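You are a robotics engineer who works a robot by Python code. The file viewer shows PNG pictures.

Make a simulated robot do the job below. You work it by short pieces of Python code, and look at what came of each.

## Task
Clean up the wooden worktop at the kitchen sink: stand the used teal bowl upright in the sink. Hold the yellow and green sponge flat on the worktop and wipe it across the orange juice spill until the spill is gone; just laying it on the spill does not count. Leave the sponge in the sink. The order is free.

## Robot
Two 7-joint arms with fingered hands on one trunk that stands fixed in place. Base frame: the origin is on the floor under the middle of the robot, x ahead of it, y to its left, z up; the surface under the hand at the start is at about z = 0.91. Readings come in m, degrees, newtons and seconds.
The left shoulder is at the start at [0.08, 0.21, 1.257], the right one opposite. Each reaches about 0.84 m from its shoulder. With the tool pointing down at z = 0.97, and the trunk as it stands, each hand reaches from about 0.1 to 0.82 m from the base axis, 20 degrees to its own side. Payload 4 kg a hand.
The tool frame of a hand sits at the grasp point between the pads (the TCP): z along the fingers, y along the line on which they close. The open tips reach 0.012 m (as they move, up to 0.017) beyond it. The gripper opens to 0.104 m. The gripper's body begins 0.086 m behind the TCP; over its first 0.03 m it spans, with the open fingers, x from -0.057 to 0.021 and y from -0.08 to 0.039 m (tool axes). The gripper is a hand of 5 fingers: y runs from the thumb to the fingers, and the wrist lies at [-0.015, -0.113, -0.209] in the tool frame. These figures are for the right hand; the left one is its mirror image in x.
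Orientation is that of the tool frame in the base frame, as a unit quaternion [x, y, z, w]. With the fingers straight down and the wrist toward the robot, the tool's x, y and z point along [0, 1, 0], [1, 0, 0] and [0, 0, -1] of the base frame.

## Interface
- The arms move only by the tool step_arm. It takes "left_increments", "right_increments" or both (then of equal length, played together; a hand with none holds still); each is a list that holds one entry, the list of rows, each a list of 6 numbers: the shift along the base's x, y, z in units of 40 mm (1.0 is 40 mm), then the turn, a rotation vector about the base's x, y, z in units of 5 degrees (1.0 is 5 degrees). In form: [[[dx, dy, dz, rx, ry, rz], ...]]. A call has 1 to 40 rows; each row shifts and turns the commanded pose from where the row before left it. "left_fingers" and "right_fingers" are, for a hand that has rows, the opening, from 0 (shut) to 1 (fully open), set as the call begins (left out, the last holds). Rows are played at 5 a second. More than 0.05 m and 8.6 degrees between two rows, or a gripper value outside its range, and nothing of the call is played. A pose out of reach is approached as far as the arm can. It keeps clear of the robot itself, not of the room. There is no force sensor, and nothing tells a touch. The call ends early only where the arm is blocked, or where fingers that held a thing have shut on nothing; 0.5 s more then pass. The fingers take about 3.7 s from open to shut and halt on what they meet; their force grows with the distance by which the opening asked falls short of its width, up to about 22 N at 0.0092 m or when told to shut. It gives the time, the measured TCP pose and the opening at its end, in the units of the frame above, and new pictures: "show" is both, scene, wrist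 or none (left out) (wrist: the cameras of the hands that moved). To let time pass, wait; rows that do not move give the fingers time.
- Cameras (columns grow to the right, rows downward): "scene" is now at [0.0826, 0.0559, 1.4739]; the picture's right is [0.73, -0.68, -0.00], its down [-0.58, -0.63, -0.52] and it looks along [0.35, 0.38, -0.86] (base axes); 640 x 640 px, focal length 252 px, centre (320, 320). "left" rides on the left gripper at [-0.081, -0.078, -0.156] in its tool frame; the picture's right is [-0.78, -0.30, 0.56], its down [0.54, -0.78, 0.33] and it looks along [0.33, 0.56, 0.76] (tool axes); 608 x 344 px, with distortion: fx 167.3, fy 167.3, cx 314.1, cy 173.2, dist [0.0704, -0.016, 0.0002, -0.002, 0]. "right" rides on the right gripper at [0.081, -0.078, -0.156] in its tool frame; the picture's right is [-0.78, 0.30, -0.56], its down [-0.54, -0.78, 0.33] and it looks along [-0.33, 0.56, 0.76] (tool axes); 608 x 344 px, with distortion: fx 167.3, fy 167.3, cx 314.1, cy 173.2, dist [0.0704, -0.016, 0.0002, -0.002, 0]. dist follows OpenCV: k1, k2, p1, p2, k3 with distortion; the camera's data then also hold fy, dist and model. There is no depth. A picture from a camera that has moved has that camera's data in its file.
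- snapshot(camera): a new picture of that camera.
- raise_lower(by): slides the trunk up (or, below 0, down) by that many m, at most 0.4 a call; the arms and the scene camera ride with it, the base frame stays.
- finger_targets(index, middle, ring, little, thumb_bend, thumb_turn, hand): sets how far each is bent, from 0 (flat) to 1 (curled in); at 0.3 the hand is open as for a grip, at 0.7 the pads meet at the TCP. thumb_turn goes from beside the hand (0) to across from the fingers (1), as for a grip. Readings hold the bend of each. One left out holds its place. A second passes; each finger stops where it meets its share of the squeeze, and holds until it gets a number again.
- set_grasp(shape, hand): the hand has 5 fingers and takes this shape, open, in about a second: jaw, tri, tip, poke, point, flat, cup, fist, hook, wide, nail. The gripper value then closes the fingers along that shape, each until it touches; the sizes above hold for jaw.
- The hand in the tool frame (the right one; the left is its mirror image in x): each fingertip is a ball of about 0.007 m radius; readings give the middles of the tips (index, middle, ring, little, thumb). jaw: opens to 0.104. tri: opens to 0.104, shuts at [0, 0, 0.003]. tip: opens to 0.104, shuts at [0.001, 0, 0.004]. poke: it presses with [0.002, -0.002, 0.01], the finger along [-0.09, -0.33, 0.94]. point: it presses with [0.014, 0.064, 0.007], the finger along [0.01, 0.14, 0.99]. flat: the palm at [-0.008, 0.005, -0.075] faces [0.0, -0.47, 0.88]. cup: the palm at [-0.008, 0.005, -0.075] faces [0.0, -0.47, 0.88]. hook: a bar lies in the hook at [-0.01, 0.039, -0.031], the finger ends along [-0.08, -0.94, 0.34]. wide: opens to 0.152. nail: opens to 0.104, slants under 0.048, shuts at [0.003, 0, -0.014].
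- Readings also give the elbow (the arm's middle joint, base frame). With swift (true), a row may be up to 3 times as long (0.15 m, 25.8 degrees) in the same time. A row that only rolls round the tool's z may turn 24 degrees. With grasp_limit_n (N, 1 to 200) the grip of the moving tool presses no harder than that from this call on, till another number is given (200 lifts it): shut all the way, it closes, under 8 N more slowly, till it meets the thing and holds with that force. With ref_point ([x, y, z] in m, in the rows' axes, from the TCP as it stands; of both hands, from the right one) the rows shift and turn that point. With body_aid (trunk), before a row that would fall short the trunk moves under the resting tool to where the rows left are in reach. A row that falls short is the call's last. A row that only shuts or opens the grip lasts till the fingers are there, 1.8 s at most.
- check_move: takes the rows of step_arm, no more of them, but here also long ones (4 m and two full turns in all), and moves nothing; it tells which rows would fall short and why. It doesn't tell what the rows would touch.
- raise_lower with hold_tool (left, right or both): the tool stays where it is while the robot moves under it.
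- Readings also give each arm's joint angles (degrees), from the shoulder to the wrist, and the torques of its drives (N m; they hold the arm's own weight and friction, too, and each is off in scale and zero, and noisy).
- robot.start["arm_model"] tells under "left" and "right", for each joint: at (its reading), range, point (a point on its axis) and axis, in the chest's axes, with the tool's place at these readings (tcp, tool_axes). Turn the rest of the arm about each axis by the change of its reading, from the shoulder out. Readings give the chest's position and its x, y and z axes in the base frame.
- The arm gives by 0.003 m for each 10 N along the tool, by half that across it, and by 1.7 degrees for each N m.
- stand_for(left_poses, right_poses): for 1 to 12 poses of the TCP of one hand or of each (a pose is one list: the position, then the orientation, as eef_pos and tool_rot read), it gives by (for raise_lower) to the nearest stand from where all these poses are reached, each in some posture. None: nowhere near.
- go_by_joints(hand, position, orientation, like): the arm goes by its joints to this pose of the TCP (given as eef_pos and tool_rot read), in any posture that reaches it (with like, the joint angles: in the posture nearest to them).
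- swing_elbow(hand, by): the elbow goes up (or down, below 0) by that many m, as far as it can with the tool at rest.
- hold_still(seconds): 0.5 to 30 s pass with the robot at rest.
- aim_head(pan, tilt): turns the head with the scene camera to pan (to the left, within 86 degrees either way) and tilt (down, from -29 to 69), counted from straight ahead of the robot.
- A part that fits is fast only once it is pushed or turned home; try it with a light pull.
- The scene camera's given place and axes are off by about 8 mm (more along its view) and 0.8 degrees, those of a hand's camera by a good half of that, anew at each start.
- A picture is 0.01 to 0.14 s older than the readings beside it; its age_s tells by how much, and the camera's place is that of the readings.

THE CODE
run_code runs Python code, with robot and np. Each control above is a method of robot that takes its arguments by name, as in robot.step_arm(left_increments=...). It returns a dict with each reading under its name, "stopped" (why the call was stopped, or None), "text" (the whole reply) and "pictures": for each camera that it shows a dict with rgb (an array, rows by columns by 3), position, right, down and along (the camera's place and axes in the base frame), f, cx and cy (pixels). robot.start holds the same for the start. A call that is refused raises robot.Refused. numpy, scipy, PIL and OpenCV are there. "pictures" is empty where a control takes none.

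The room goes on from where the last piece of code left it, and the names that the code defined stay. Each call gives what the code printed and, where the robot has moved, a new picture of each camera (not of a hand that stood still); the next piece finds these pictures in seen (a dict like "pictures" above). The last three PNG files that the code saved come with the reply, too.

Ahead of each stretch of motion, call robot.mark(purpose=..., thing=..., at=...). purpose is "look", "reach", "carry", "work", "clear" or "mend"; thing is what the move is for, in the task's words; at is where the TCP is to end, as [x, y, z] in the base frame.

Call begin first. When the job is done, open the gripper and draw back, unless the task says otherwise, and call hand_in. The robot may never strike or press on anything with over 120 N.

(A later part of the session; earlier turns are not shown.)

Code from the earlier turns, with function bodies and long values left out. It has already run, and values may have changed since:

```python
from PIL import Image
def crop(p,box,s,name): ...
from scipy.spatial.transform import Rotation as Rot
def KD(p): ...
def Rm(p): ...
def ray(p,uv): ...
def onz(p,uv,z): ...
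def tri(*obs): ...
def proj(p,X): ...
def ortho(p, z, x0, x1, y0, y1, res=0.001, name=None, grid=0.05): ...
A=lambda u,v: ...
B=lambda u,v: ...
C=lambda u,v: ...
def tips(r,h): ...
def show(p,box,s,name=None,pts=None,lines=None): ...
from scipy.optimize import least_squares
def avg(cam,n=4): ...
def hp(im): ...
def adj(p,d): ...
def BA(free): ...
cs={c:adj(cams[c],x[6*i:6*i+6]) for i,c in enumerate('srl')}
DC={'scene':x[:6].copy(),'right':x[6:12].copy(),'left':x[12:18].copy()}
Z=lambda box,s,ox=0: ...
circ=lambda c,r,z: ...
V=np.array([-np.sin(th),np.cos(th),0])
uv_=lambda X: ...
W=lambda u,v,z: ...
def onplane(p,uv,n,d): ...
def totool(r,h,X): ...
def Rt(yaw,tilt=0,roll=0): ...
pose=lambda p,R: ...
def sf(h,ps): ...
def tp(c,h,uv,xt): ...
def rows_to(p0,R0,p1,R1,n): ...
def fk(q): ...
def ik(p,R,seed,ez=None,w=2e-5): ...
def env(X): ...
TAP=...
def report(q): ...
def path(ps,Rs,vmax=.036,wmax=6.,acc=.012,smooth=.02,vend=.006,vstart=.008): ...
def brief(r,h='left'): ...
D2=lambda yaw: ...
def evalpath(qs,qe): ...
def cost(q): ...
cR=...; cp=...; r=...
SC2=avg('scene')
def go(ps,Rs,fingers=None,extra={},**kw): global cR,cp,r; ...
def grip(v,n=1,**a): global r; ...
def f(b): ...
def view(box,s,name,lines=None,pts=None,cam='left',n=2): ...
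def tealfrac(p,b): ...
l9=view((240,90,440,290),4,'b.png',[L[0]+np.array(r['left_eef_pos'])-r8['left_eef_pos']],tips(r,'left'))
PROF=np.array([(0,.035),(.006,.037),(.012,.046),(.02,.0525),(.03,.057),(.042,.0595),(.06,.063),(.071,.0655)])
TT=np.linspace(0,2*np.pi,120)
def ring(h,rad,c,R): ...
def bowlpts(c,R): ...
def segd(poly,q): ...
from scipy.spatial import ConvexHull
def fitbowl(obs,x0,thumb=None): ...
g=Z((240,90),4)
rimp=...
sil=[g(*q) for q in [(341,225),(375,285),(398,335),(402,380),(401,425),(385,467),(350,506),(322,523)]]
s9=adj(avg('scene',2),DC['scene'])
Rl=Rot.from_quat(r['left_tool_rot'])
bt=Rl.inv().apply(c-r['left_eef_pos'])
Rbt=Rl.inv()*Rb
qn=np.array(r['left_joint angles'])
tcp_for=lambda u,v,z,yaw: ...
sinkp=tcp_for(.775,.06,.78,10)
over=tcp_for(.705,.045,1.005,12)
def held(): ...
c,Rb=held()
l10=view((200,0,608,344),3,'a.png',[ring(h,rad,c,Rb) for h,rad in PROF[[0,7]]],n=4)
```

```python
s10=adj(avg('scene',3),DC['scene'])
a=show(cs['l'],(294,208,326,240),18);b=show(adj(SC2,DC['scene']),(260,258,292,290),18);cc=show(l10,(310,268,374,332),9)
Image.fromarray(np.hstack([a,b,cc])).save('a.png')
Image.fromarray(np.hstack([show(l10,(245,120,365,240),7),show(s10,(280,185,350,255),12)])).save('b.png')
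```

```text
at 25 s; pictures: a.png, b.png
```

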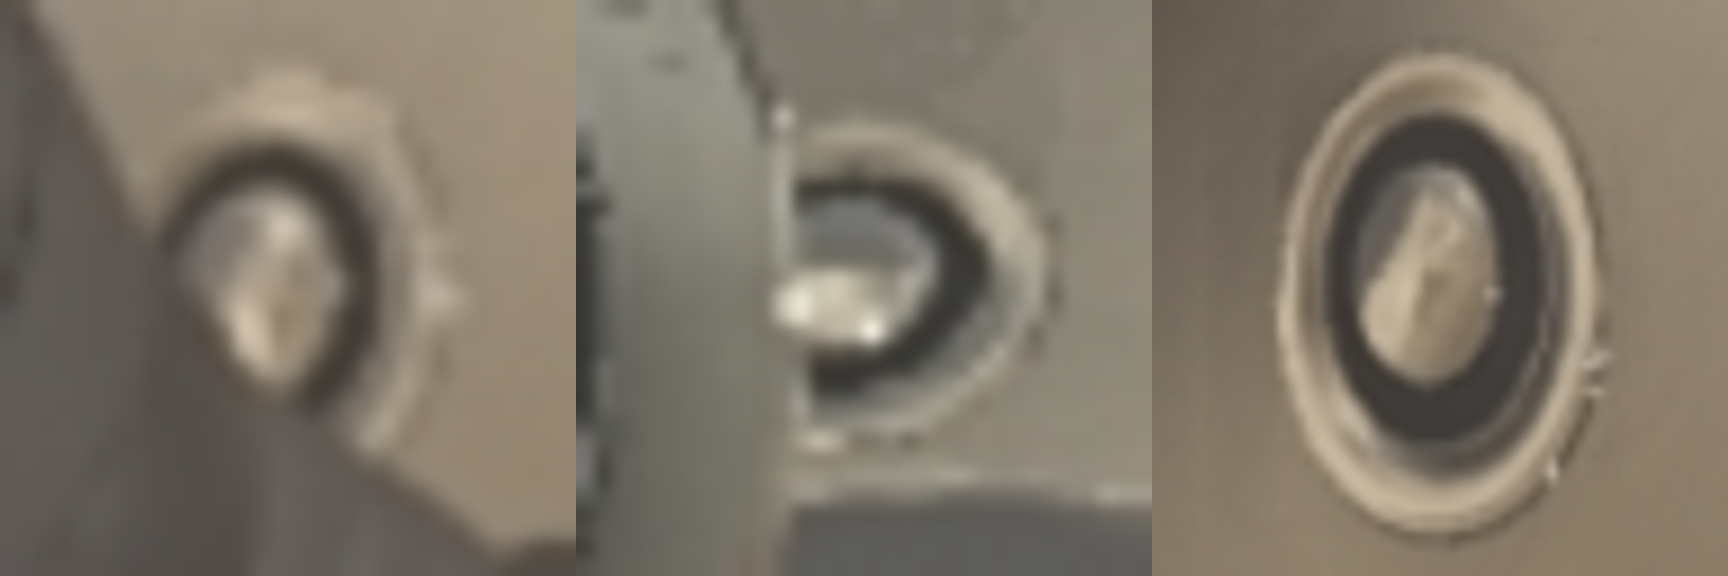

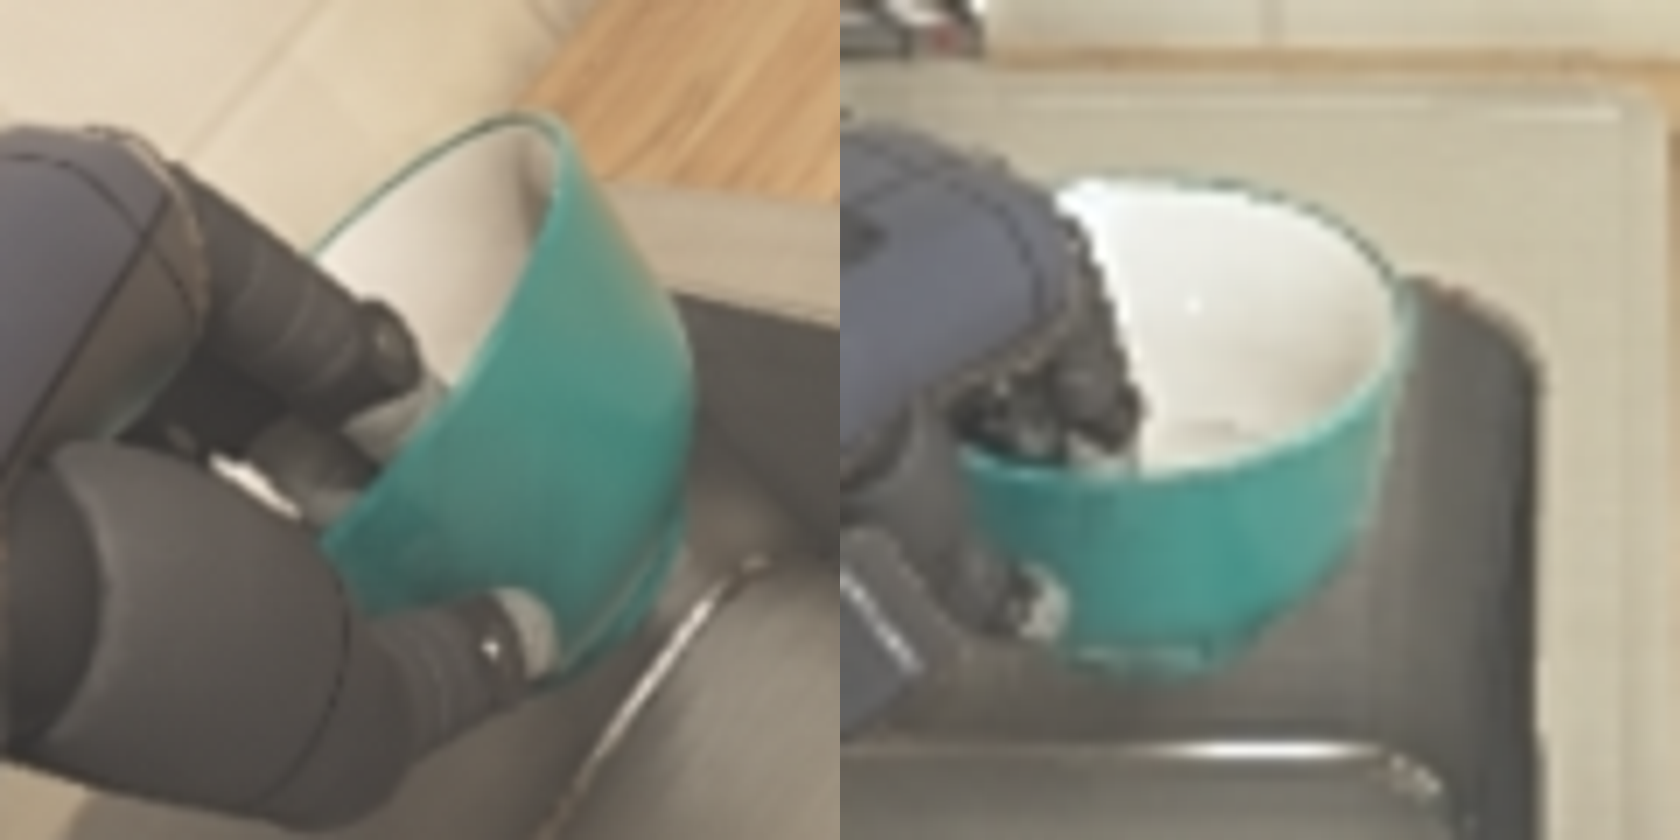

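```python
s2=adj(SC2,DC['scene'])
d1,d2,d3=Z((294,208),18)(272,282),Z((260,258),18,576)(843,284),Z((310,268),9,1152)(1434,274)
for o in ([(cs['l'],d1),(s2,d2),(l10,d3)],[(cs['l'],d1),(l10,d3)],[(s2,d2),(l10,d3)]):
    X,e=tri(*o);print(uv_(X),e)
g=Z((200,0),3)
print('rim',[uv_(onz(l10,g(*q),.912))[:2] for q in [(440,488),(640,528),(850,578),(1000,860),(930,1010)]])
for z in (.76,.745,.73):
    print(z,[uv_(onz(l10,g(*q),z))[:2] for q in [(425,635),(290,830),(590,655),(850,775)]])
ga,gb=Z((245,120),7),Z((280,185),12,840)
obs=[(l10,[ga(*q) for q in [(320,245),(400,175),(480,128),(535,118),(562,160),(530,260),(465,380),(400,460),(335,530),(135,410)]],[ga(*q) for q in [(605,195),(660,290),(693,380),(688,480),(684,540),(650,610),(595,668),(545,690)]]),
(s10,[gb(*q) for q in [(1080,178),(1180,177),(1290,200),(1370,255),(1402,320),(1360,405),(1260,462),(1150,482),(1050,478),(975,458)]],[gb(*q) for q in [(1390,450),(1350,555),(1280,625),(1215,672),(1140,680)]])]
c,Rb=held();c,Rb=fitbowl(obs,np.r_[c,0,.1],tips(r,'left')[4])
Rl=Rot.from_quat(r['left_tool_rot']);bt=Rl.inv().apply(c-r['left_eef_pos']);Rbt=Rl.inv()*Rb;print(bt,Rbt.apply([0,0,1]),uv_(c))
LL=[ring(h,rad,c,Rb) for h,rad in PROF[[0,3,7]]]
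Image.fromarray(np.hstack([show(l10,(245,120,365,240),7,lines=LL),show(s10,(280,185,350,255),12,lines=LL,pts=tips(r,'left'))])).save('b.png')
show(l10,(0,60,260,260),4,'a.png',lines=[TAP])
qn=np.array(r['left_joint angles']);print(report(qn))
for ez in (None,1.06,1.1):
    q=qn.copy()
    if ez: q,_=ik(over,cR,q,ez)
    for t in np.linspace(0,1,11):
        q,e=ik(over+(sinkp-over)*t,Rt(12-4*t,23-2*t),q)
        if t in (0,.5,1): print(ez,report(q))
```

```text
[0.718 0.173 0.753] [0.0013, 0.001, 0.0014]
[0.71  0.171 0.765] [0.0009, 0.0009]
[0.724 0.176 0.745] [0.0007, 0.0007]
rim [array([ 0.768, -0.05 ]), array([ 0.626, -0.05 ]), array([ 0.556, -0.048]), array([0.509, 0.017]), array([0.509, 0.054])]
0.76 [array([0.852, 0.026]), array([0.849, 0.234]), array([ 0.706, -0.027]), array([ 0.57 , -0.028])]
0.745 [array([0.867, 0.024]), array([0.864, 0.241]), array([ 0.715, -0.031]), array([ 0.574, -0.033])]
0.73 [array([0.882, 0.022]), array([0.879, 0.248]), array([ 0.725, -0.035]), array([ 0.577, -0.037])]
bottom [0.4501, 0.5331, 0.9556] tilt xy [-2.898  3.871] rms 0.9116513429108589 lowest 0.9526716293587335
[0.017 0.026 0.063] [ 0.039  0.458 -0.888] [0.696 0.05  0.956]
q [ 14.  31.  63. 108.  27. -94. -59.] tcp [0.404 0.506 1.004] el [0.225 0.226 0.994] wr [0.219 0.481 1.152] | forearm 0.107 hand 0.192 cam 0.205 tap 0.127
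None q [ 13.  31.  63. 107.  26. -93. -59.] tcp [0.409 0.507 1.005] el [0.228 0.227 0.996] wr [0.224 0.483 1.153] | forearm 0.107 hand 0.195 cam 0.206 tap 0.126
None q [ 16.  27.  65.  86.  31. -79. -74.] tcp [0.428 0.538 0.893] el [0.211 0.228 0.986] wr [0.244 0.521 1.044] | forearm 0.092 hand 0.125 cam 0.097 tap 0.173
None q [ 29.  32.  63.  56.  32. -66. -94.] tcp [0.446 0.569 0.78 ] el [0.222 0.268 0.998] wr [0.265 0.559 0.935] | forearm 0.040 hand 0.078 cam 0.058 tap 0.224
1.06 q [  5.  49.  83. 107.  10. -99. -77.] tcp [0.409 0.507 1.005] el [0.307 0.209 1.059] wr [0.224 0.483 1.153] | forearm 0.151 hand 0.195 cam 0.206 tap 0.126
1.06 q [  9.  43.  88.  86.  16. -85. -89.] tcp [0.428 0.538 0.893] el [0.285 0.223 1.037] wr [0.244 0.521 1.044] | forearm 0.126 hand 0.125 cam 0.097 tap 0.173
1.06 q [  25.   41.   85.   56.   17.  -70. -103.] tcp [0.446 0.569 0.78 ] el [0.267 0.274 1.03 ] wr [0.265 0.559 0.935] | forearm 0.052 hand 0.078 cam 0.058 tap 0.224
1.1 q [   4.   58.   90.  107.    1. -100.  -86.] tcp [0.409 0.507 1.005] el [0.336 0.209 1.099] wr [0.224 0.483 1.153] | forearm 0.189 hand 0.195 cam 0.206 tap 0.126
1.1 q [ 10.  51.  96.  86.   8. -87. -96.] tcp [0.428 0.538 0.893] el [0.314 0.229 1.068] wr [0.244 0.521 1.044] | forearm 0.135 hand 0.125 cam 0.097 tap 0.173
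1.1 q [  25.   46.   93.   56.   10.  -72. -108.] tcp [0.446 0.569 0.78 ] el [0.285 0.281 1.049] wr [0.265 0.559 0.935] | forearm 0.058 hand 0.078 cam 0.058 tap 0.224
at 25 s; pictures: b.png, a.png
```

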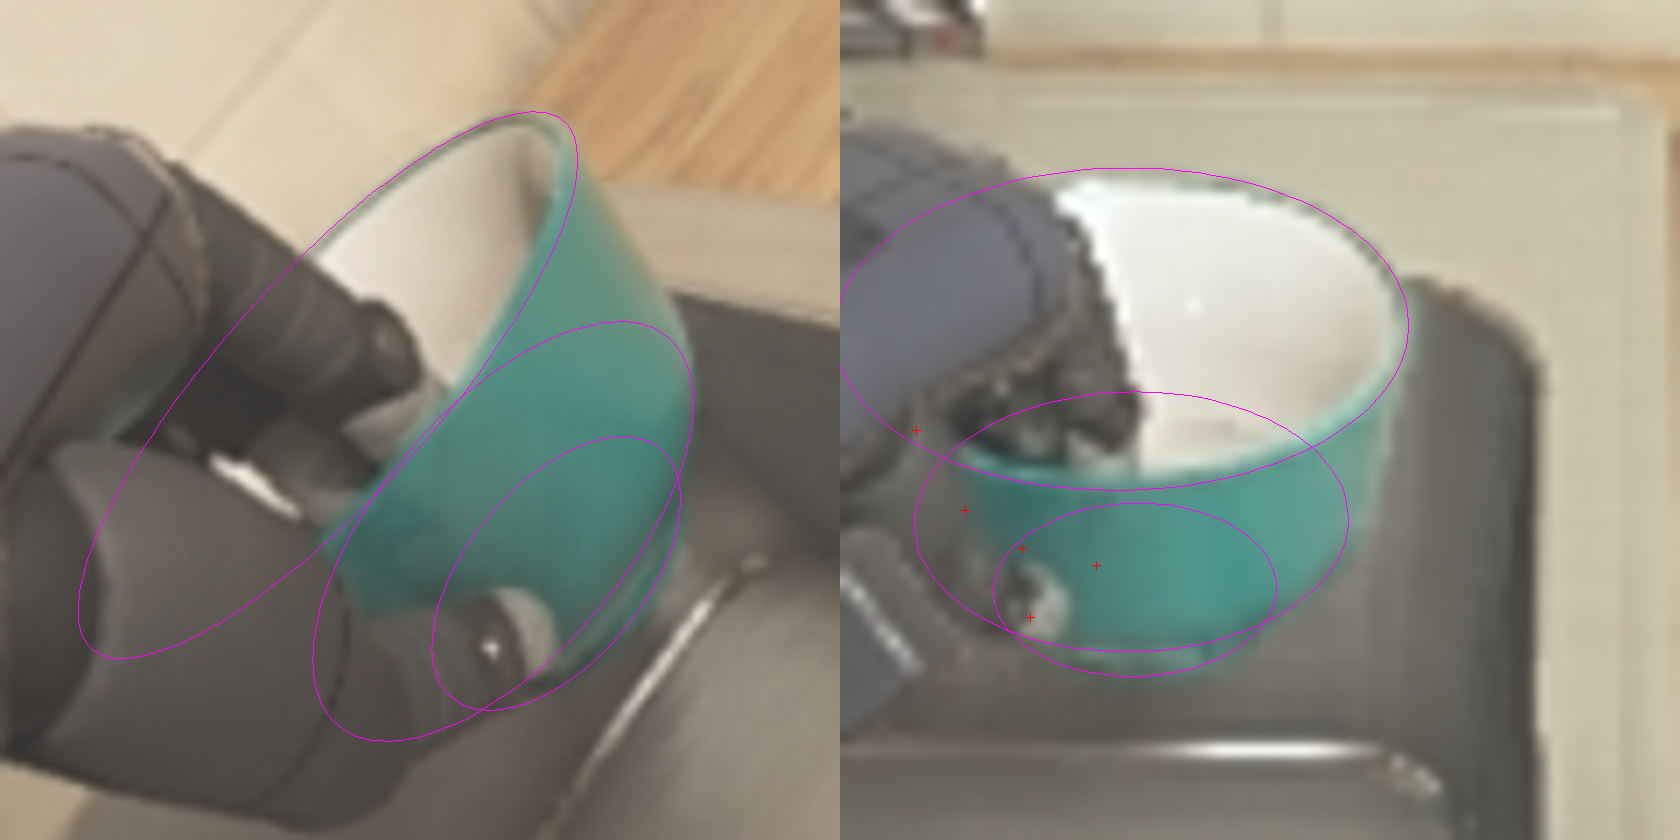

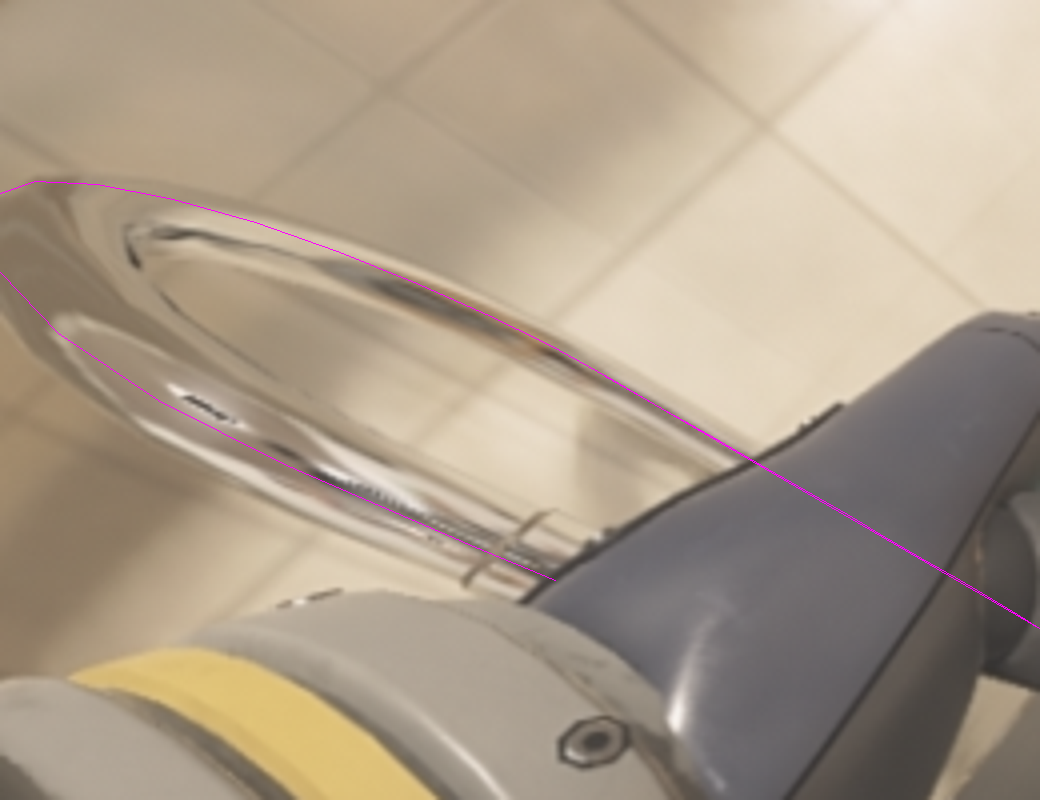

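```python
Rs_=Rt(8,21)
sinkp=W(.77,.06,.754)-Rs_.apply(bt);print(sinkp)
robot.mark(purpose='carry',thing='teal bowl',at=sinkp.round(3).tolist())
r=robot.swing_elbow(hand='left',by=.09);brief(r)
q=np.array(r['left_joint angles'])
for t in np.linspace(0,1,11): q,e=ik(over+(sinkp-over)*t,Rt(12-4*t,23-2*t),q)
print(report(q))
if r['left_elbow'][2]>1.05 and not r['stopped']:
    go([sinkp+[0,0,.03]],[Rs_],vmax=.028,acc=.006,vstart=.005,vend=.005)
    print(report(np.array(r['left_joint angles'])))
    c,Rb=held()
    l11=view((200,0,608,344),3,'a.png',[ring(h,rad,c,Rb) for h,rad in PROF[[0,7]]],n=4);r11=r
```

```text
[0.45  0.57  0.803]
t 26.4 stopped None
  eef_pos [0.4089, 0.5062, 1.0041]
  tool_rot [0.619, 0.759, 0.156, 0.125]
  finger_gap 0.0
  bend [0.7, 0.71, 0.71, 0.7, 0.67, 1.0]
  fingertips [[-0.0072, 0.0061, 0.0036], [0.0112, 0.0018, 0.0032], [0.0276, 0.003, 0.0006], [0.0411, 0.0101, -0.012], [-0.001, -0.0118, 0.0023]]
  joint angles [4.5, 56.1, 89.3, 107.6, 3.9, -101.0, -84.7]
  joint torques [0.37, 10.27, -4.55, 3.73, 1.48, 0.1, 0.06]
  elbow [0.3295, 0.2103, 1.0872]
  chest [0.0036, -0.0007, 1.2573]
q [  22.   47.   91.   61.   11.  -74. -104.] tcp [0.45  0.57  0.803] el [0.289 0.274 1.05 ] wr [0.269 0.559 0.958] | forearm 0.075 hand 0.090 cam 0.061 tap 0.212
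10 rows; cmd [0.4504, 0.5696, 0.8334]
t 28.9 stopped None
  eef_pos [0.4473, 0.5686, 0.8328]
  tool_rot [0.644, 0.743, 0.139, 0.12]
  finger_gap 0.0
  bend [0.7, 0.72, 0.71, 0.7, 0.67, 1.0]
  fingertips [[-0.0079, 0.0052, 0.0034], [0.0112, 0.0018, 0.0032], [0.0268, 0.0025, 0.0012], [0.0426, 0.0094, -0.013], [-0.001, -0.0118, 0.0023]]
  joint angles [19.8, 47.4, 90.1, 67.6, 10.5, -77.9, -100.3]
  joint torques [-0.25, 12.75, -3.16, 3.33, 1.6, -0.22, -0.03]
  elbow [0.2971, 0.2639, 1.0556]
  chest [0.0031, 0.0006, 1.2572]
q [  20.   47.   90.   68.   10.  -78. -100.] tcp [0.446 0.568 0.835] el [0.294 0.265 1.053] wr [0.264 0.557 0.988] | forearm 0.095 hand 0.105 cam 0.068 tap 0.191
at 29 s; pictures: scene, left, a.png
```

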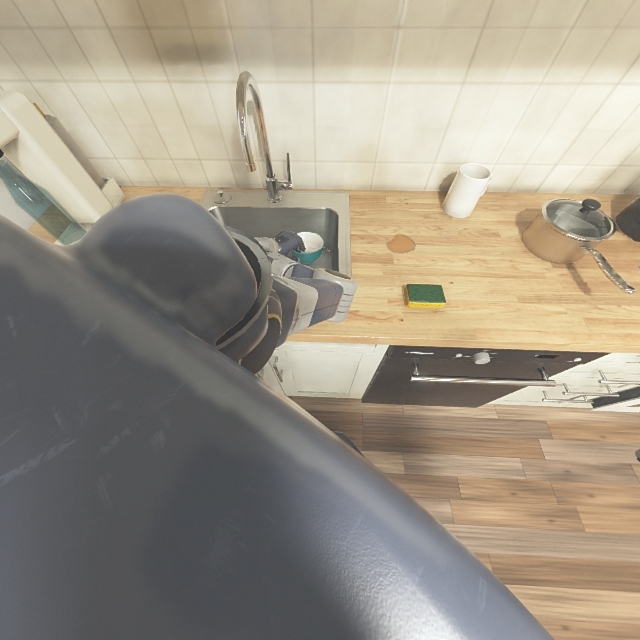

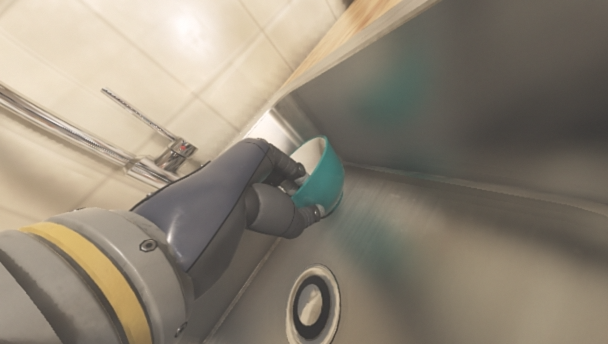

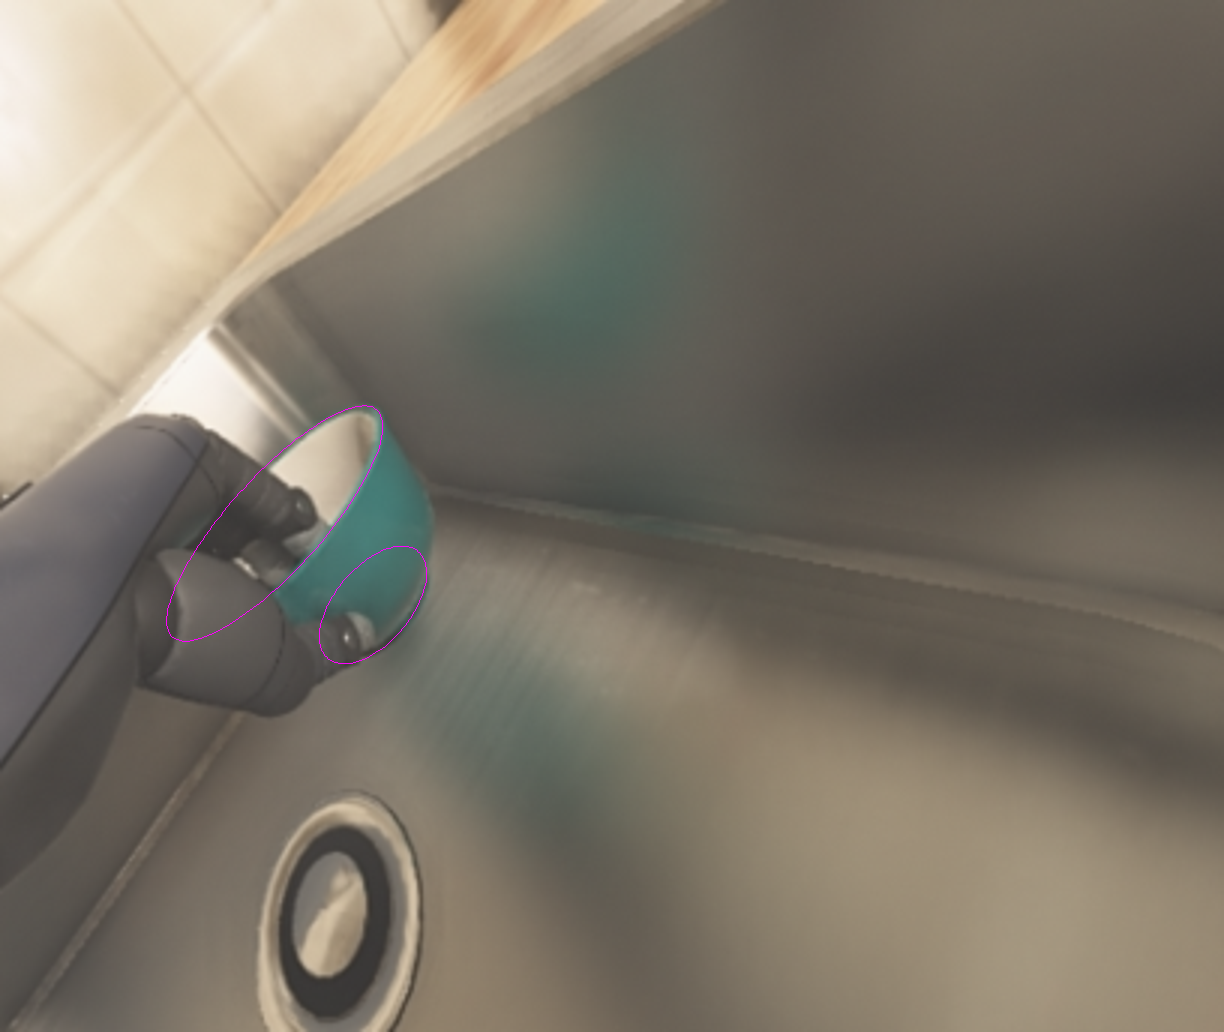

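```python
from scipy.ndimage import map_coordinates
def darkring(p,c0,z):
    G=np.asarray(p['rgb'],float).mean(2);out=[]
    rs=np.linspace(.022,.034,61)
    for t in np.linspace(0,2*np.pi,36,endpoint=False):
        X=np.c_[c0[0]+rs*np.cos(t),c0[1]+rs*np.sin(t),np.full(len(rs),z)];uv=proj(p,X)
        v=map_coordinates(G,[uv[:,1],uv[:,0]],order=3,mode='nearest');i0=v.argmin();d=np.gradient(np.log(v));d[:i0]=0
        out.append(uv[d.argmax()])
    return out
g=Z((200,0),3)
o=[(l10,darkring(l10,onz(l10,d3,.752),.752)),(l11,darkring(l11,onz(l11,g(335,915),.752),.752))]
def f(b): return np.array([np.linalg.norm(onz(p,uv,b[2])[:2]-b[:2])-b[3] for p,u in o for uv in u])
b=least_squares(f,np.r_[W(.718,.173,.752),.027],loss='soft_l1',f_scale=.0005);print(uv_(b.x[:3]).round(4).tolist(),b.x[3],np.std(b.fun))
cen=[]
for p,u in o:
    bb=least_squares(lambda a:[np.linalg.norm(onz(p,uv,b.x[2])[:2]-a[:2])-a[2] for uv in u],b.x[[0,1,3]],loss='soft_l1',f_scale=.0005).x;print(bb.round(4).tolist());cen.append((p,tuple(proj(p,[bb[0],bb[1],b.x[2]])[0])))
for oo in (cen,cen+[(cs['l'],d1),(s2,d2)],[cen[1],(cs['l'],d1)],[cen[1],(s2,d2)]):
    X,e=tri(*oo);print(uv_(X).round(4).tolist(),e)
Image.fromarray(np.hstack([show(l10,(300,254,390,344),8,lines=[circ(b.x,b.x[3],b.x[2])]),show(l11,(270,254,360,344),8,lines=[circ(b.x,b.x[3],b.x[2])])])).save('a.png')
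c,Rb=held();print(uv_(c),Rb.apply([0,0,1]),bowlpts(c,Rb)[:,2].min())
for z in (.76,.75,.74): print(z,[uv_(onz(l11,g(*q),z))[:2] for q in [(200,768),(60,975),(600,517),(900,568)]])
```

```text
[0.7297, 0.1792, 0.7374] 0.03078896494193996 0.001685554303828381
[0.3814, 0.6473, 0.0309]
[0.3813, 0.6474, 0.0307]
[0.7294, 0.1791, 0.7377] [0.0001, 0.0001]
[0.7197, 0.1737, 0.7506] [0.0018, 0.0002, 0.0015, 0.001]
[0.7155, 0.1714, 0.7559] [0.0002, 0.0002]
[0.7219, 0.175, 0.747] [0.0002, 0.0002]
[0.767 0.062 0.784] [0.1   0.053 0.994] 0.7795404654100248
0.76 [array([0.841, 0.19 ]), array([0.837, 0.302]), array([ 0.697, -0.023]), array([ 0.608, -0.022])]
0.75 [array([0.856, 0.196]), array([0.852, 0.314]), array([ 0.703, -0.029]), array([ 0.61 , -0.028])]
0.74 [array([0.87 , 0.201]), array([0.866, 0.325]), array([ 0.71 , -0.036]), array([ 0.612, -0.034])]
at 29 s; pictures: a.png
```

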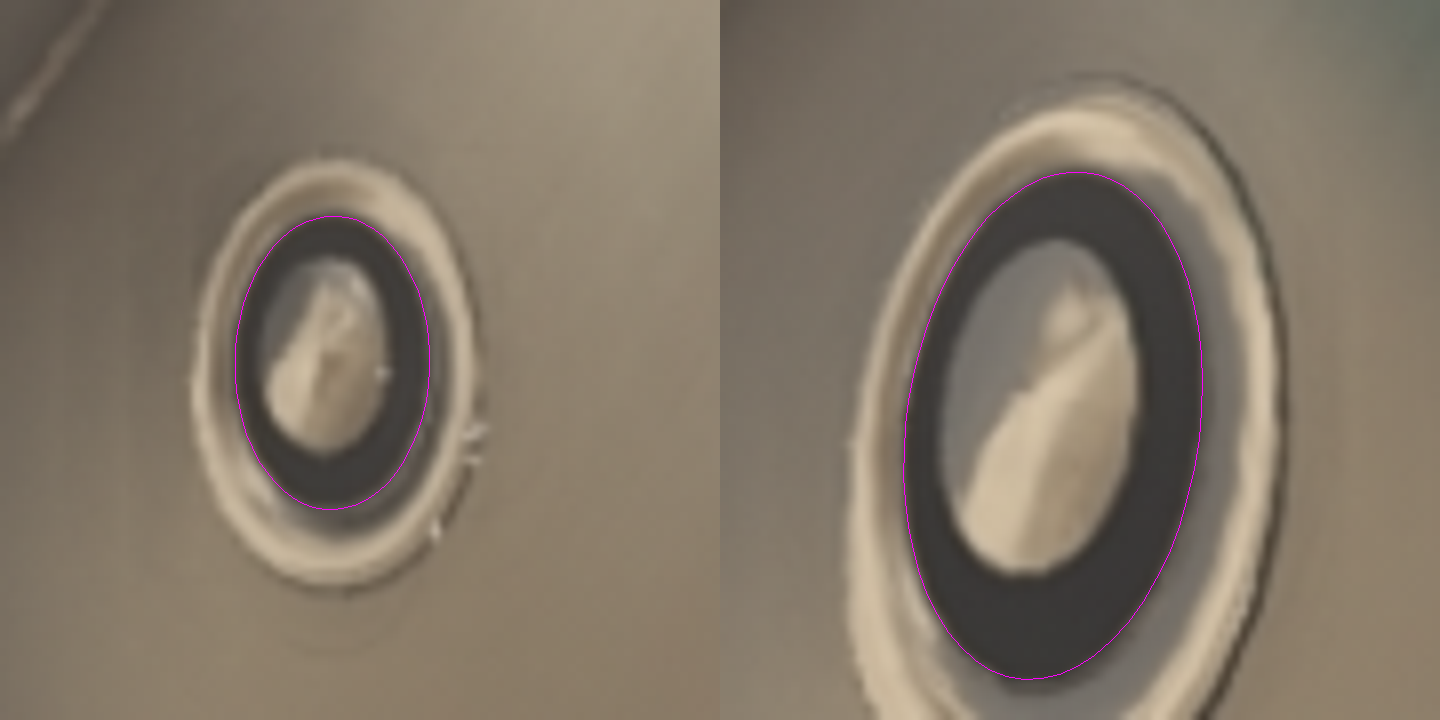

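```python
go([cp+[0,0,-.034]],[Rs_],vmax=.012,acc=.003,vstart=.008,vend=.003)
print(report(np.array(r['left_joint angles'])))
c,Rb=held()
l12=view((245,110,375,240),7,'a.png',[ring(h,rad,c,Rb) for h,rad in PROF[[0,7]]],n=2)
```

```text
5 rows; cmd [0.4504, 0.5696, 0.7994]
t 30.2 stopped None
  eef_pos [0.4491, 0.5694, 0.7996]
  tool_rot [0.644, 0.743, 0.139, 0.12]
  finger_gap 0.0
  bend [0.7, 0.72, 0.71, 0.7, 0.67, 1.0]
  fingertips [[-0.0079, 0.0052, 0.0034], [0.0112, 0.0018, 0.0032], [0.0268, 0.0025, 0.0012], [0.0426, 0.0094, -0.013], [-0.001, -0.0118, 0.0023]]
  joint angles [22.1, 45.7, 91.2, 61.3, 11.9, -74.0, -104.4]
  joint torques [0.09, 12.82, -3.07, 3.86, 1.55, -0.32, 0.0]
  elbow [0.2868, 0.2748, 1.0497]
  chest [0.0031, 0.0005, 1.2567]
q [  22.   46.   91.   61.   12.  -74. -104.] tcp [0.446 0.568 0.801] el [0.286 0.272 1.047] wr [0.264 0.557 0.955] | forearm 0.070 hand 0.084 cam 0.056 tap 0.218
at 30 s; pictures: scene, left, a.png
```

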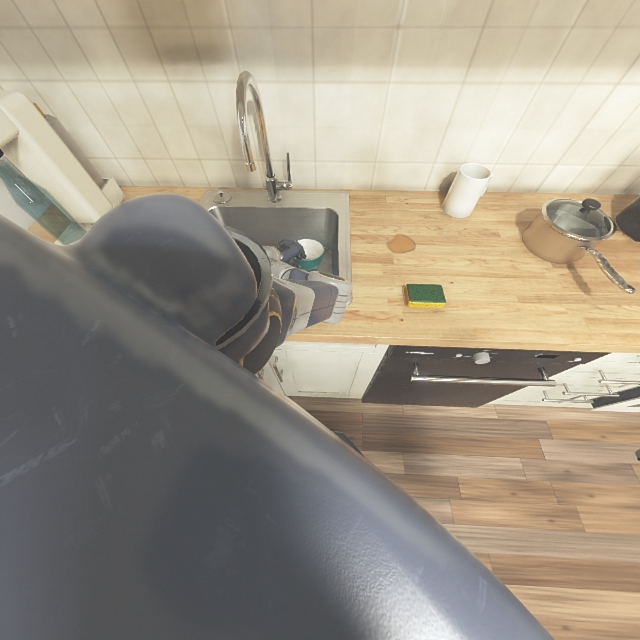

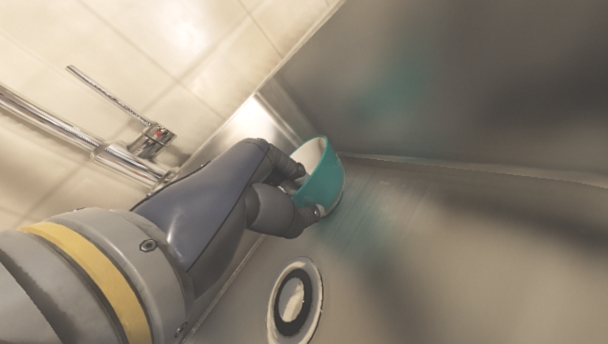

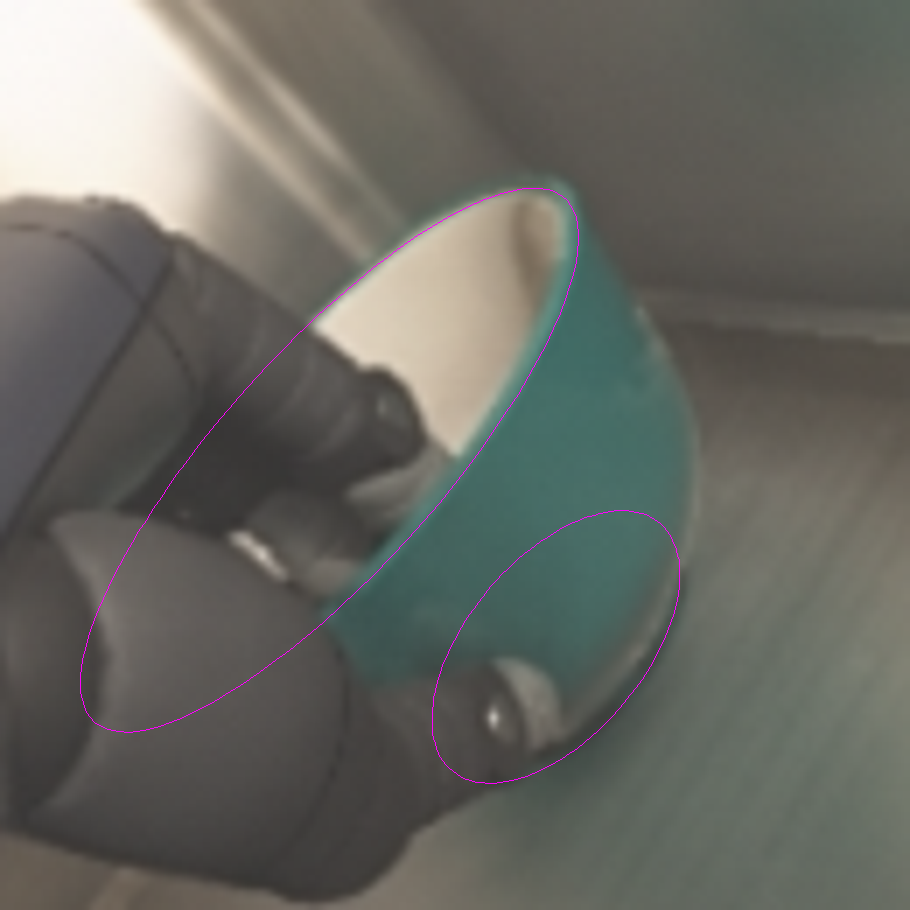

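```python
go([cp+[0,0,-.009]],[Rs_],vmax=.005,acc=.003,vstart=.004,vend=.003)
print(report(np.array(r['left_joint angles'])))
c,Rb=held()
l13=view((245,110,375,240),7,'a.png',[ring(h,rad,c,Rb) for h,rad in PROF[[0,7]]],n=2)
```

```text
2 rows; cmd [0.4504, 0.5696, 0.7904]
t 30.9 stopped None
  eef_pos [0.4491, 0.5699, 0.7918]
  tool_rot [0.644, 0.743, 0.139, 0.12]
  finger_gap 0.0
  bend [0.7, 0.72, 0.71, 0.7, 0.67, 1.0]
  fingertips [[-0.0079, 0.0052, 0.0034], [0.0112, 0.0018, 0.0032], [0.0268, 0.0025, 0.0012], [0.0426, 0.0094, -0.013], [-0.001, -0.0118, 0.0023]]
  joint angles [23.0, 45.2, 91.1, 59.4, 12.4, -72.9, -105.4]
  joint torques [0.23, 12.05, -2.45, 3.31, 1.38, -0.34, 0.01]
  elbow [0.2828, 0.2748, 1.0455]
  chest [0.0029, 0.0005, 1.2567]
q [  23.   45.   91.   59.   12.  -73. -105.] tcp [0.446 0.569 0.793] el [0.284 0.274 1.045] wr [0.264 0.558 0.946] | forearm 0.064 hand 0.081 cam 0.057 tap 0.222
at 31 s; pictures: scene, left, a.png
```

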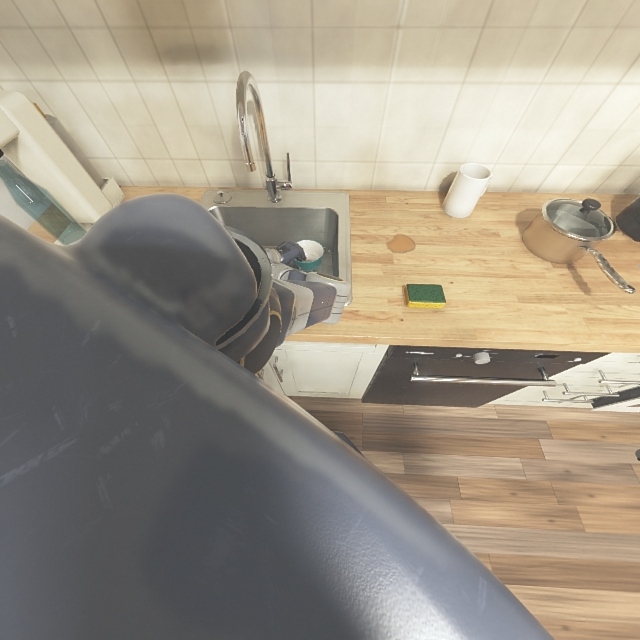

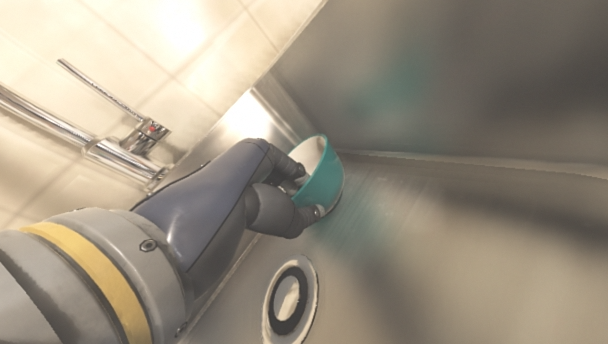

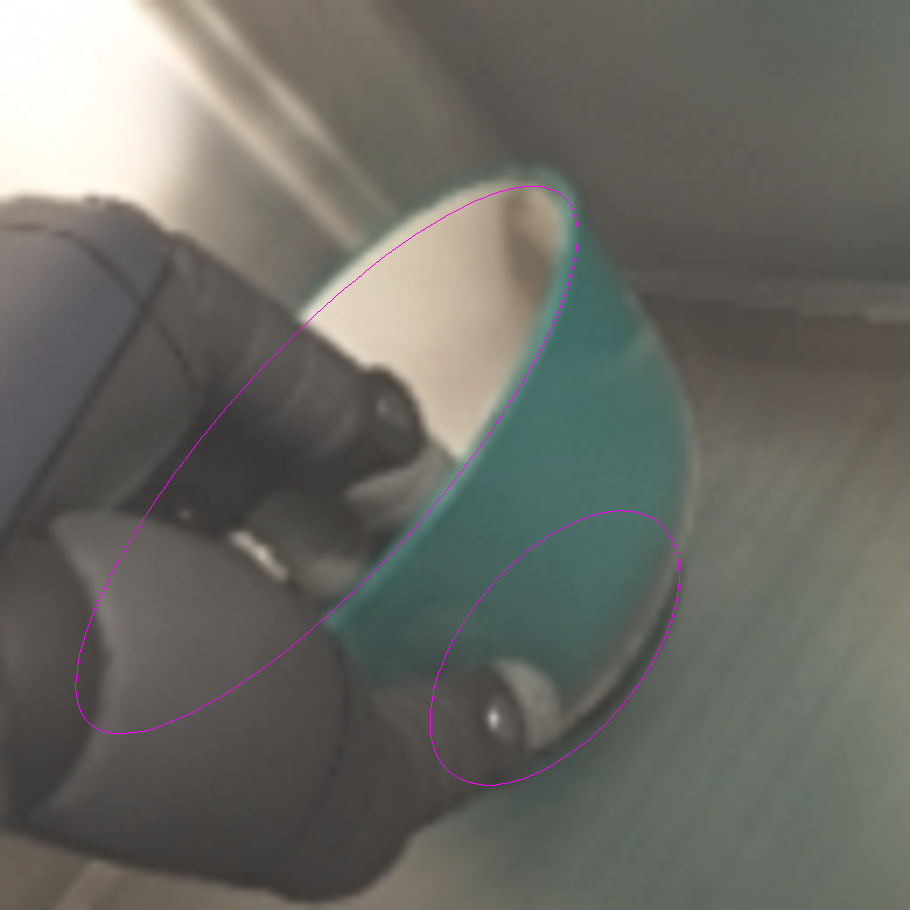

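```python
go([cp+[-.002,0,-.005]],[Rs_],vmax=.005,acc=.003,vstart=.004,vend=.003)
robot.mark(purpose='clear',thing='teal bowl',at=[.415,.515,.98])
grip(.3,1)
c,Rb=held()
l14=view((245,110,375,260),6,'a.png',[ring(h,rad,c,Rb) for h,rad in PROF[[0,7]]],n=2)
spc=np.array([.5464,.1628,0]);Rsp=Rt(45.3,0);spg=spc-.005*V+[0,0,.931]
ps=[cp+[-.016,-.004,.065],[.415,.505,.975],[.47,.33,1.01],spg+[-.003,.008,.05]];Rs=[Rs_,Rt(14,17),Rt(32,7),Rsp]
rows,PP,RR=path([cp]+ps,[cR]+Rs,smooth=.02,vmax=.04,acc=.008)
print(robot.check_move(left_increments=[rows+rows_to(ps[-1],Rsp,spg,Rsp,2)])['text'])
q=np.array(r['left_joint angles'])
for i in range(len(PP)):
    q,e=ik(PP[i],RR[i],q)
    if i%2==0 or i==len(PP)-1: print(report(q),'tcp %.3f'%env(PP[i]))
```

```text
2 rows; cmd [0.4484, 0.5696, 0.7854]
t 31.6 stopped None
  eef_pos [0.4479, 0.5701, 0.7861]
  tool_rot [0.643, 0.743, 0.142, 0.12]
  finger_gap 0.0
  bend [0.7, 0.72, 0.71, 0.7, 0.67, 1.0]
  fingertips [[-0.0079, 0.0052, 0.0034], [0.0112, 0.0018, 0.0032], [0.0268, 0.0025, 0.0012], [0.0405, 0.0093, -0.0129], [-0.0002, -0.0121, 0.0024]]
  joint angles [23.5, 44.7, 91.1, 58.4, 12.9, -72.4, -106.3]
  joint torques [0.09, 11.52, -2.69, 3.27, 1.11, -0.19, 0.05]
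  elbow [0.2824, 0.2774, 1.0434]
  chest [0.0024, 0.0007, 1.2566]
t 33.0 stopped None
  eef_pos [0.4483, 0.5691, 0.7871]
  tool_rot [0.644, 0.742, 0.141, 0.122]
  finger_gap 0.0324
  bend [0.59, 0.59, 0.58, 0.58, 0.57, 1.0]
  fingertips [[-0.0063, 0.0226, 0.0041], [0.0105, 0.0218, 0.0032], [0.0273, 0.0238, 0.0002], [0.0415, 0.0247, -0.0127], [-0.0004, -0.0228, 0.0032]]
  joint angles [23.5, 44.7, 91.1, 58.3, 13.0, -72.4, -106.3]
  joint torques [0.27, 11.7, -2.55, 3.51, 0.97, -0.31, 0.01]
  elbow [0.2824, 0.2774, 1.0434]
  chest [0.0026, 0.0009, 1.2565]
every row is in reach
left fingertips at the last pose, as now bent (base frame): [[0.568, 0.171, 0.927], [0.556, 0.182, 0.927], [0.546, 0.194, 0.931], [0.536, 0.206, 0.943], [0.532, 0.142, 0.928]]
q [  24.   45.   90.   57.   12.  -72. -106.] tcp [0.448 0.57  0.785] el [0.282 0.278 1.045] wr [0.267 0.559 0.94 ] | forearm 0.061 hand 0.082 cam 0.059 tap 0.221 tcp 0.050
q [  21.   46.   91.   65.   11.  -77. -102.] tcp [0.441 0.568 0.816] el [0.289 0.268 1.049] wr [0.26  0.557 0.971] | forearm 0.081 hand 0.091 cam 0.057 tap 0.207 tcp 0.081
q [ 14.  49.  91.  80.   8. -84. -95.] tcp [0.429 0.553 0.876] el [0.303 0.244 1.058] wr [0.25  0.539 1.033] | forearm 0.126 hand 0.125 cam 0.089 tap 0.172 tcp 0.131
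q [  4.  53.  91.  98.   2. -91. -85.] tcp [0.419 0.519 0.946] el [0.319 0.206 1.075] wr [0.248 0.496 1.11 ] | forearm 0.165 hand 0.163 cam 0.158 tap 0.147 tcp 0.119
q [-13.  56.  91. 112.  -8. -88. -74.] tcp [0.429 0.461 0.984] el [0.32  0.136 1.091] wr [0.27  0.425 1.158] | forearm 0.192 hand 0.179 cam 0.204 tap 0.179 tcp 0.097
q [-34.  62.  92. 118. -25. -75. -57.] tcp [0.452 0.387 0.999] el [0.287 0.044 1.115] wr [0.312 0.336 1.184] | forearm 0.241 hand 0.185 cam 0.227 tap 0.249 tcp 0.087
q [-51.  68.  89. 116. -48. -63. -33.] tcp [0.478 0.314 1.006] el [ 0.239 -0.019  1.144] wr [0.356 0.252 1.202] | forearm 0.277 hand 0.195 cam 0.241 tap 0.322 tcp 0.094
q [-60.  70.  88. 106. -67. -57.  -6.] tcp [0.511 0.243 0.995] el [ 0.205 -0.045  1.154] wr [0.404 0.176 1.197] | forearm 0.281 hand 0.185 cam 0.234 tap 0.398 tcp 0.083
q [-62.  71.  86.  95. -79. -59.  14.] tcp [0.536 0.191 0.985] el [ 0.195 -0.049  1.156] wr [0.44  0.122 1.192] | forearm 0.279 hand 0.178 cam 0.228 tap 0.453 tcp 0.073
q [-62.  71.  84.  89. -84. -61.  23.] tcp [0.547 0.167 0.981] el [ 0.196 -0.049  1.156] wr [0.457 0.097 1.19 ] | forearm 0.278 hand 0.174 cam 0.225 tap 0.479 tcp 0.069
at 33 s; pictures: scene, left, a.png
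```

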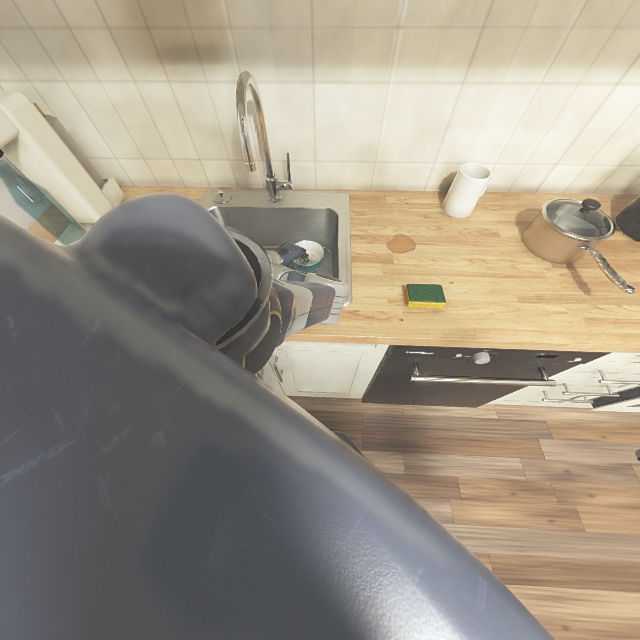

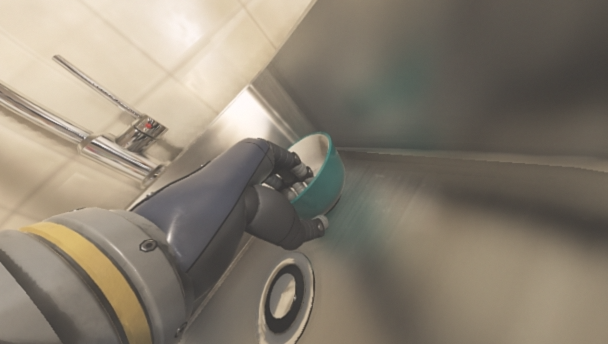

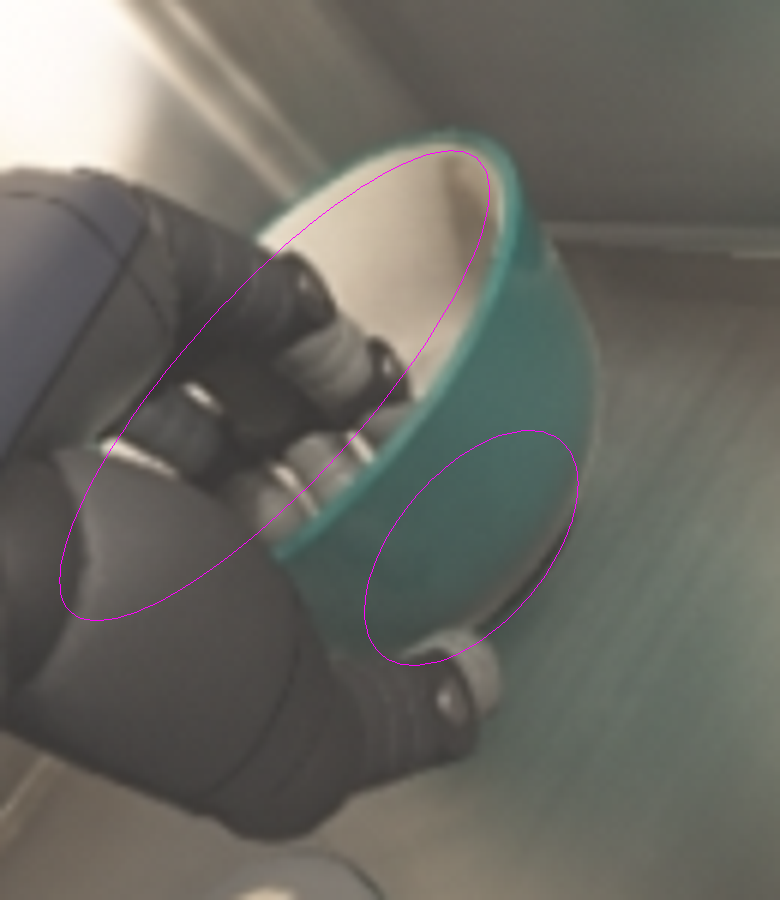

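```python
robot.mark(purpose='clear',thing='teal bowl',at=[.428,.548,.89])
go([cp+[-.012,-.002,.055],[.428,.548,.89]],[Rs_,Rt(10,20)],fingers=.82,extra={'grasp_limit_n':200},smooth=.012,acc=.008,vstart=.005,vend=.015)
l15=view((200,100,440,344),4,'b.png',n=1)
robot.mark(purpose='reach',thing='yellow and green sponge',at=spg.round(3).tolist())
go([[.417,.505,.978],[.47,.33,1.01],spg+[-.002,.004,.045]],[Rt(14,17),Rt(32,7),Rsp],smooth=.025,vmax=.04,acc=.009,vstart=.015)
def box(c,yaw,z0,z1,a=.0475,b=.030):
    d,e=D2(yaw),D2(yaw+90);P=[c*[1,1,0]+i*b*d+j*a*e for i,j in ((1,1),(1,-1),(-1,-1),(-1,1),(1,1))]
    return [np.array(P)+[0,0,z0],np.array(P)+[0,0,z1]]
l16=view((240,110,440,320),5,'a.png',box(spc,45.3,.909,.938),tips(r,'left'),n=4);r16=r
```

```text
6 rows; cmd [0.428, 0.548, 0.89]
t 34.7 stopped None
  eef_pos [0.4263, 0.5467, 0.8901]
  tool_rot [0.634, 0.753, 0.137, 0.113]
  finger_gap 0.0849
  bend [0.37, 0.37, 0.38, 0.38, 0.38, 0.98]
  fingertips [[-0.006, 0.0494, 0.0044], [0.0111, 0.0484, 0.0035], [0.0265, 0.0503, 0.0001], [0.0436, 0.0502, -0.0152], [0.0001, -0.0512, 0.003]]
  joint angles [11.7, 49.3, 92.2, 84.6, 8.2, -86.6, -94.2]
  joint torques [0.53, 10.76, -3.84, 3.42, 1.0, -0.09, 0.01]
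  elbow [0.3072, 0.2373, 1.0614]
  chest [0.0026, 0.0007, 1.257]
15 rows; cmd [0.548, 0.1633, 0.976]
t 38.7 stopped None
  eef_pos [0.548, 0.1616, 0.9748]
  tool_rot [0.38, 0.925, 0.004, -0.001]
  finger_gap 0.0849
  bend [0.37, 0.37, 0.38, 0.38, 0.38, 0.98]
  fingertips [[-0.006, 0.0494, 0.0044], [0.0111, 0.0484, 0.0035], [0.0265, 0.0503, 0.0001], [0.0436, 0.0502, -0.0152], [0.0001, -0.0512, 0.003]]
  joint angles [-63.0, 73.8, 88.4, 89.2, -88.0, -56.4, 23.6]
  joint torques [0.42, 11.03, -4.89, 1.56, -0.18, 0.94, -0.05]
  elbow [0.1928, -0.0552, 1.1722]
  chest [0.0035, -0.001, 1.2571]
at 39 s; pictures: scene, left, b.png, a.png
```

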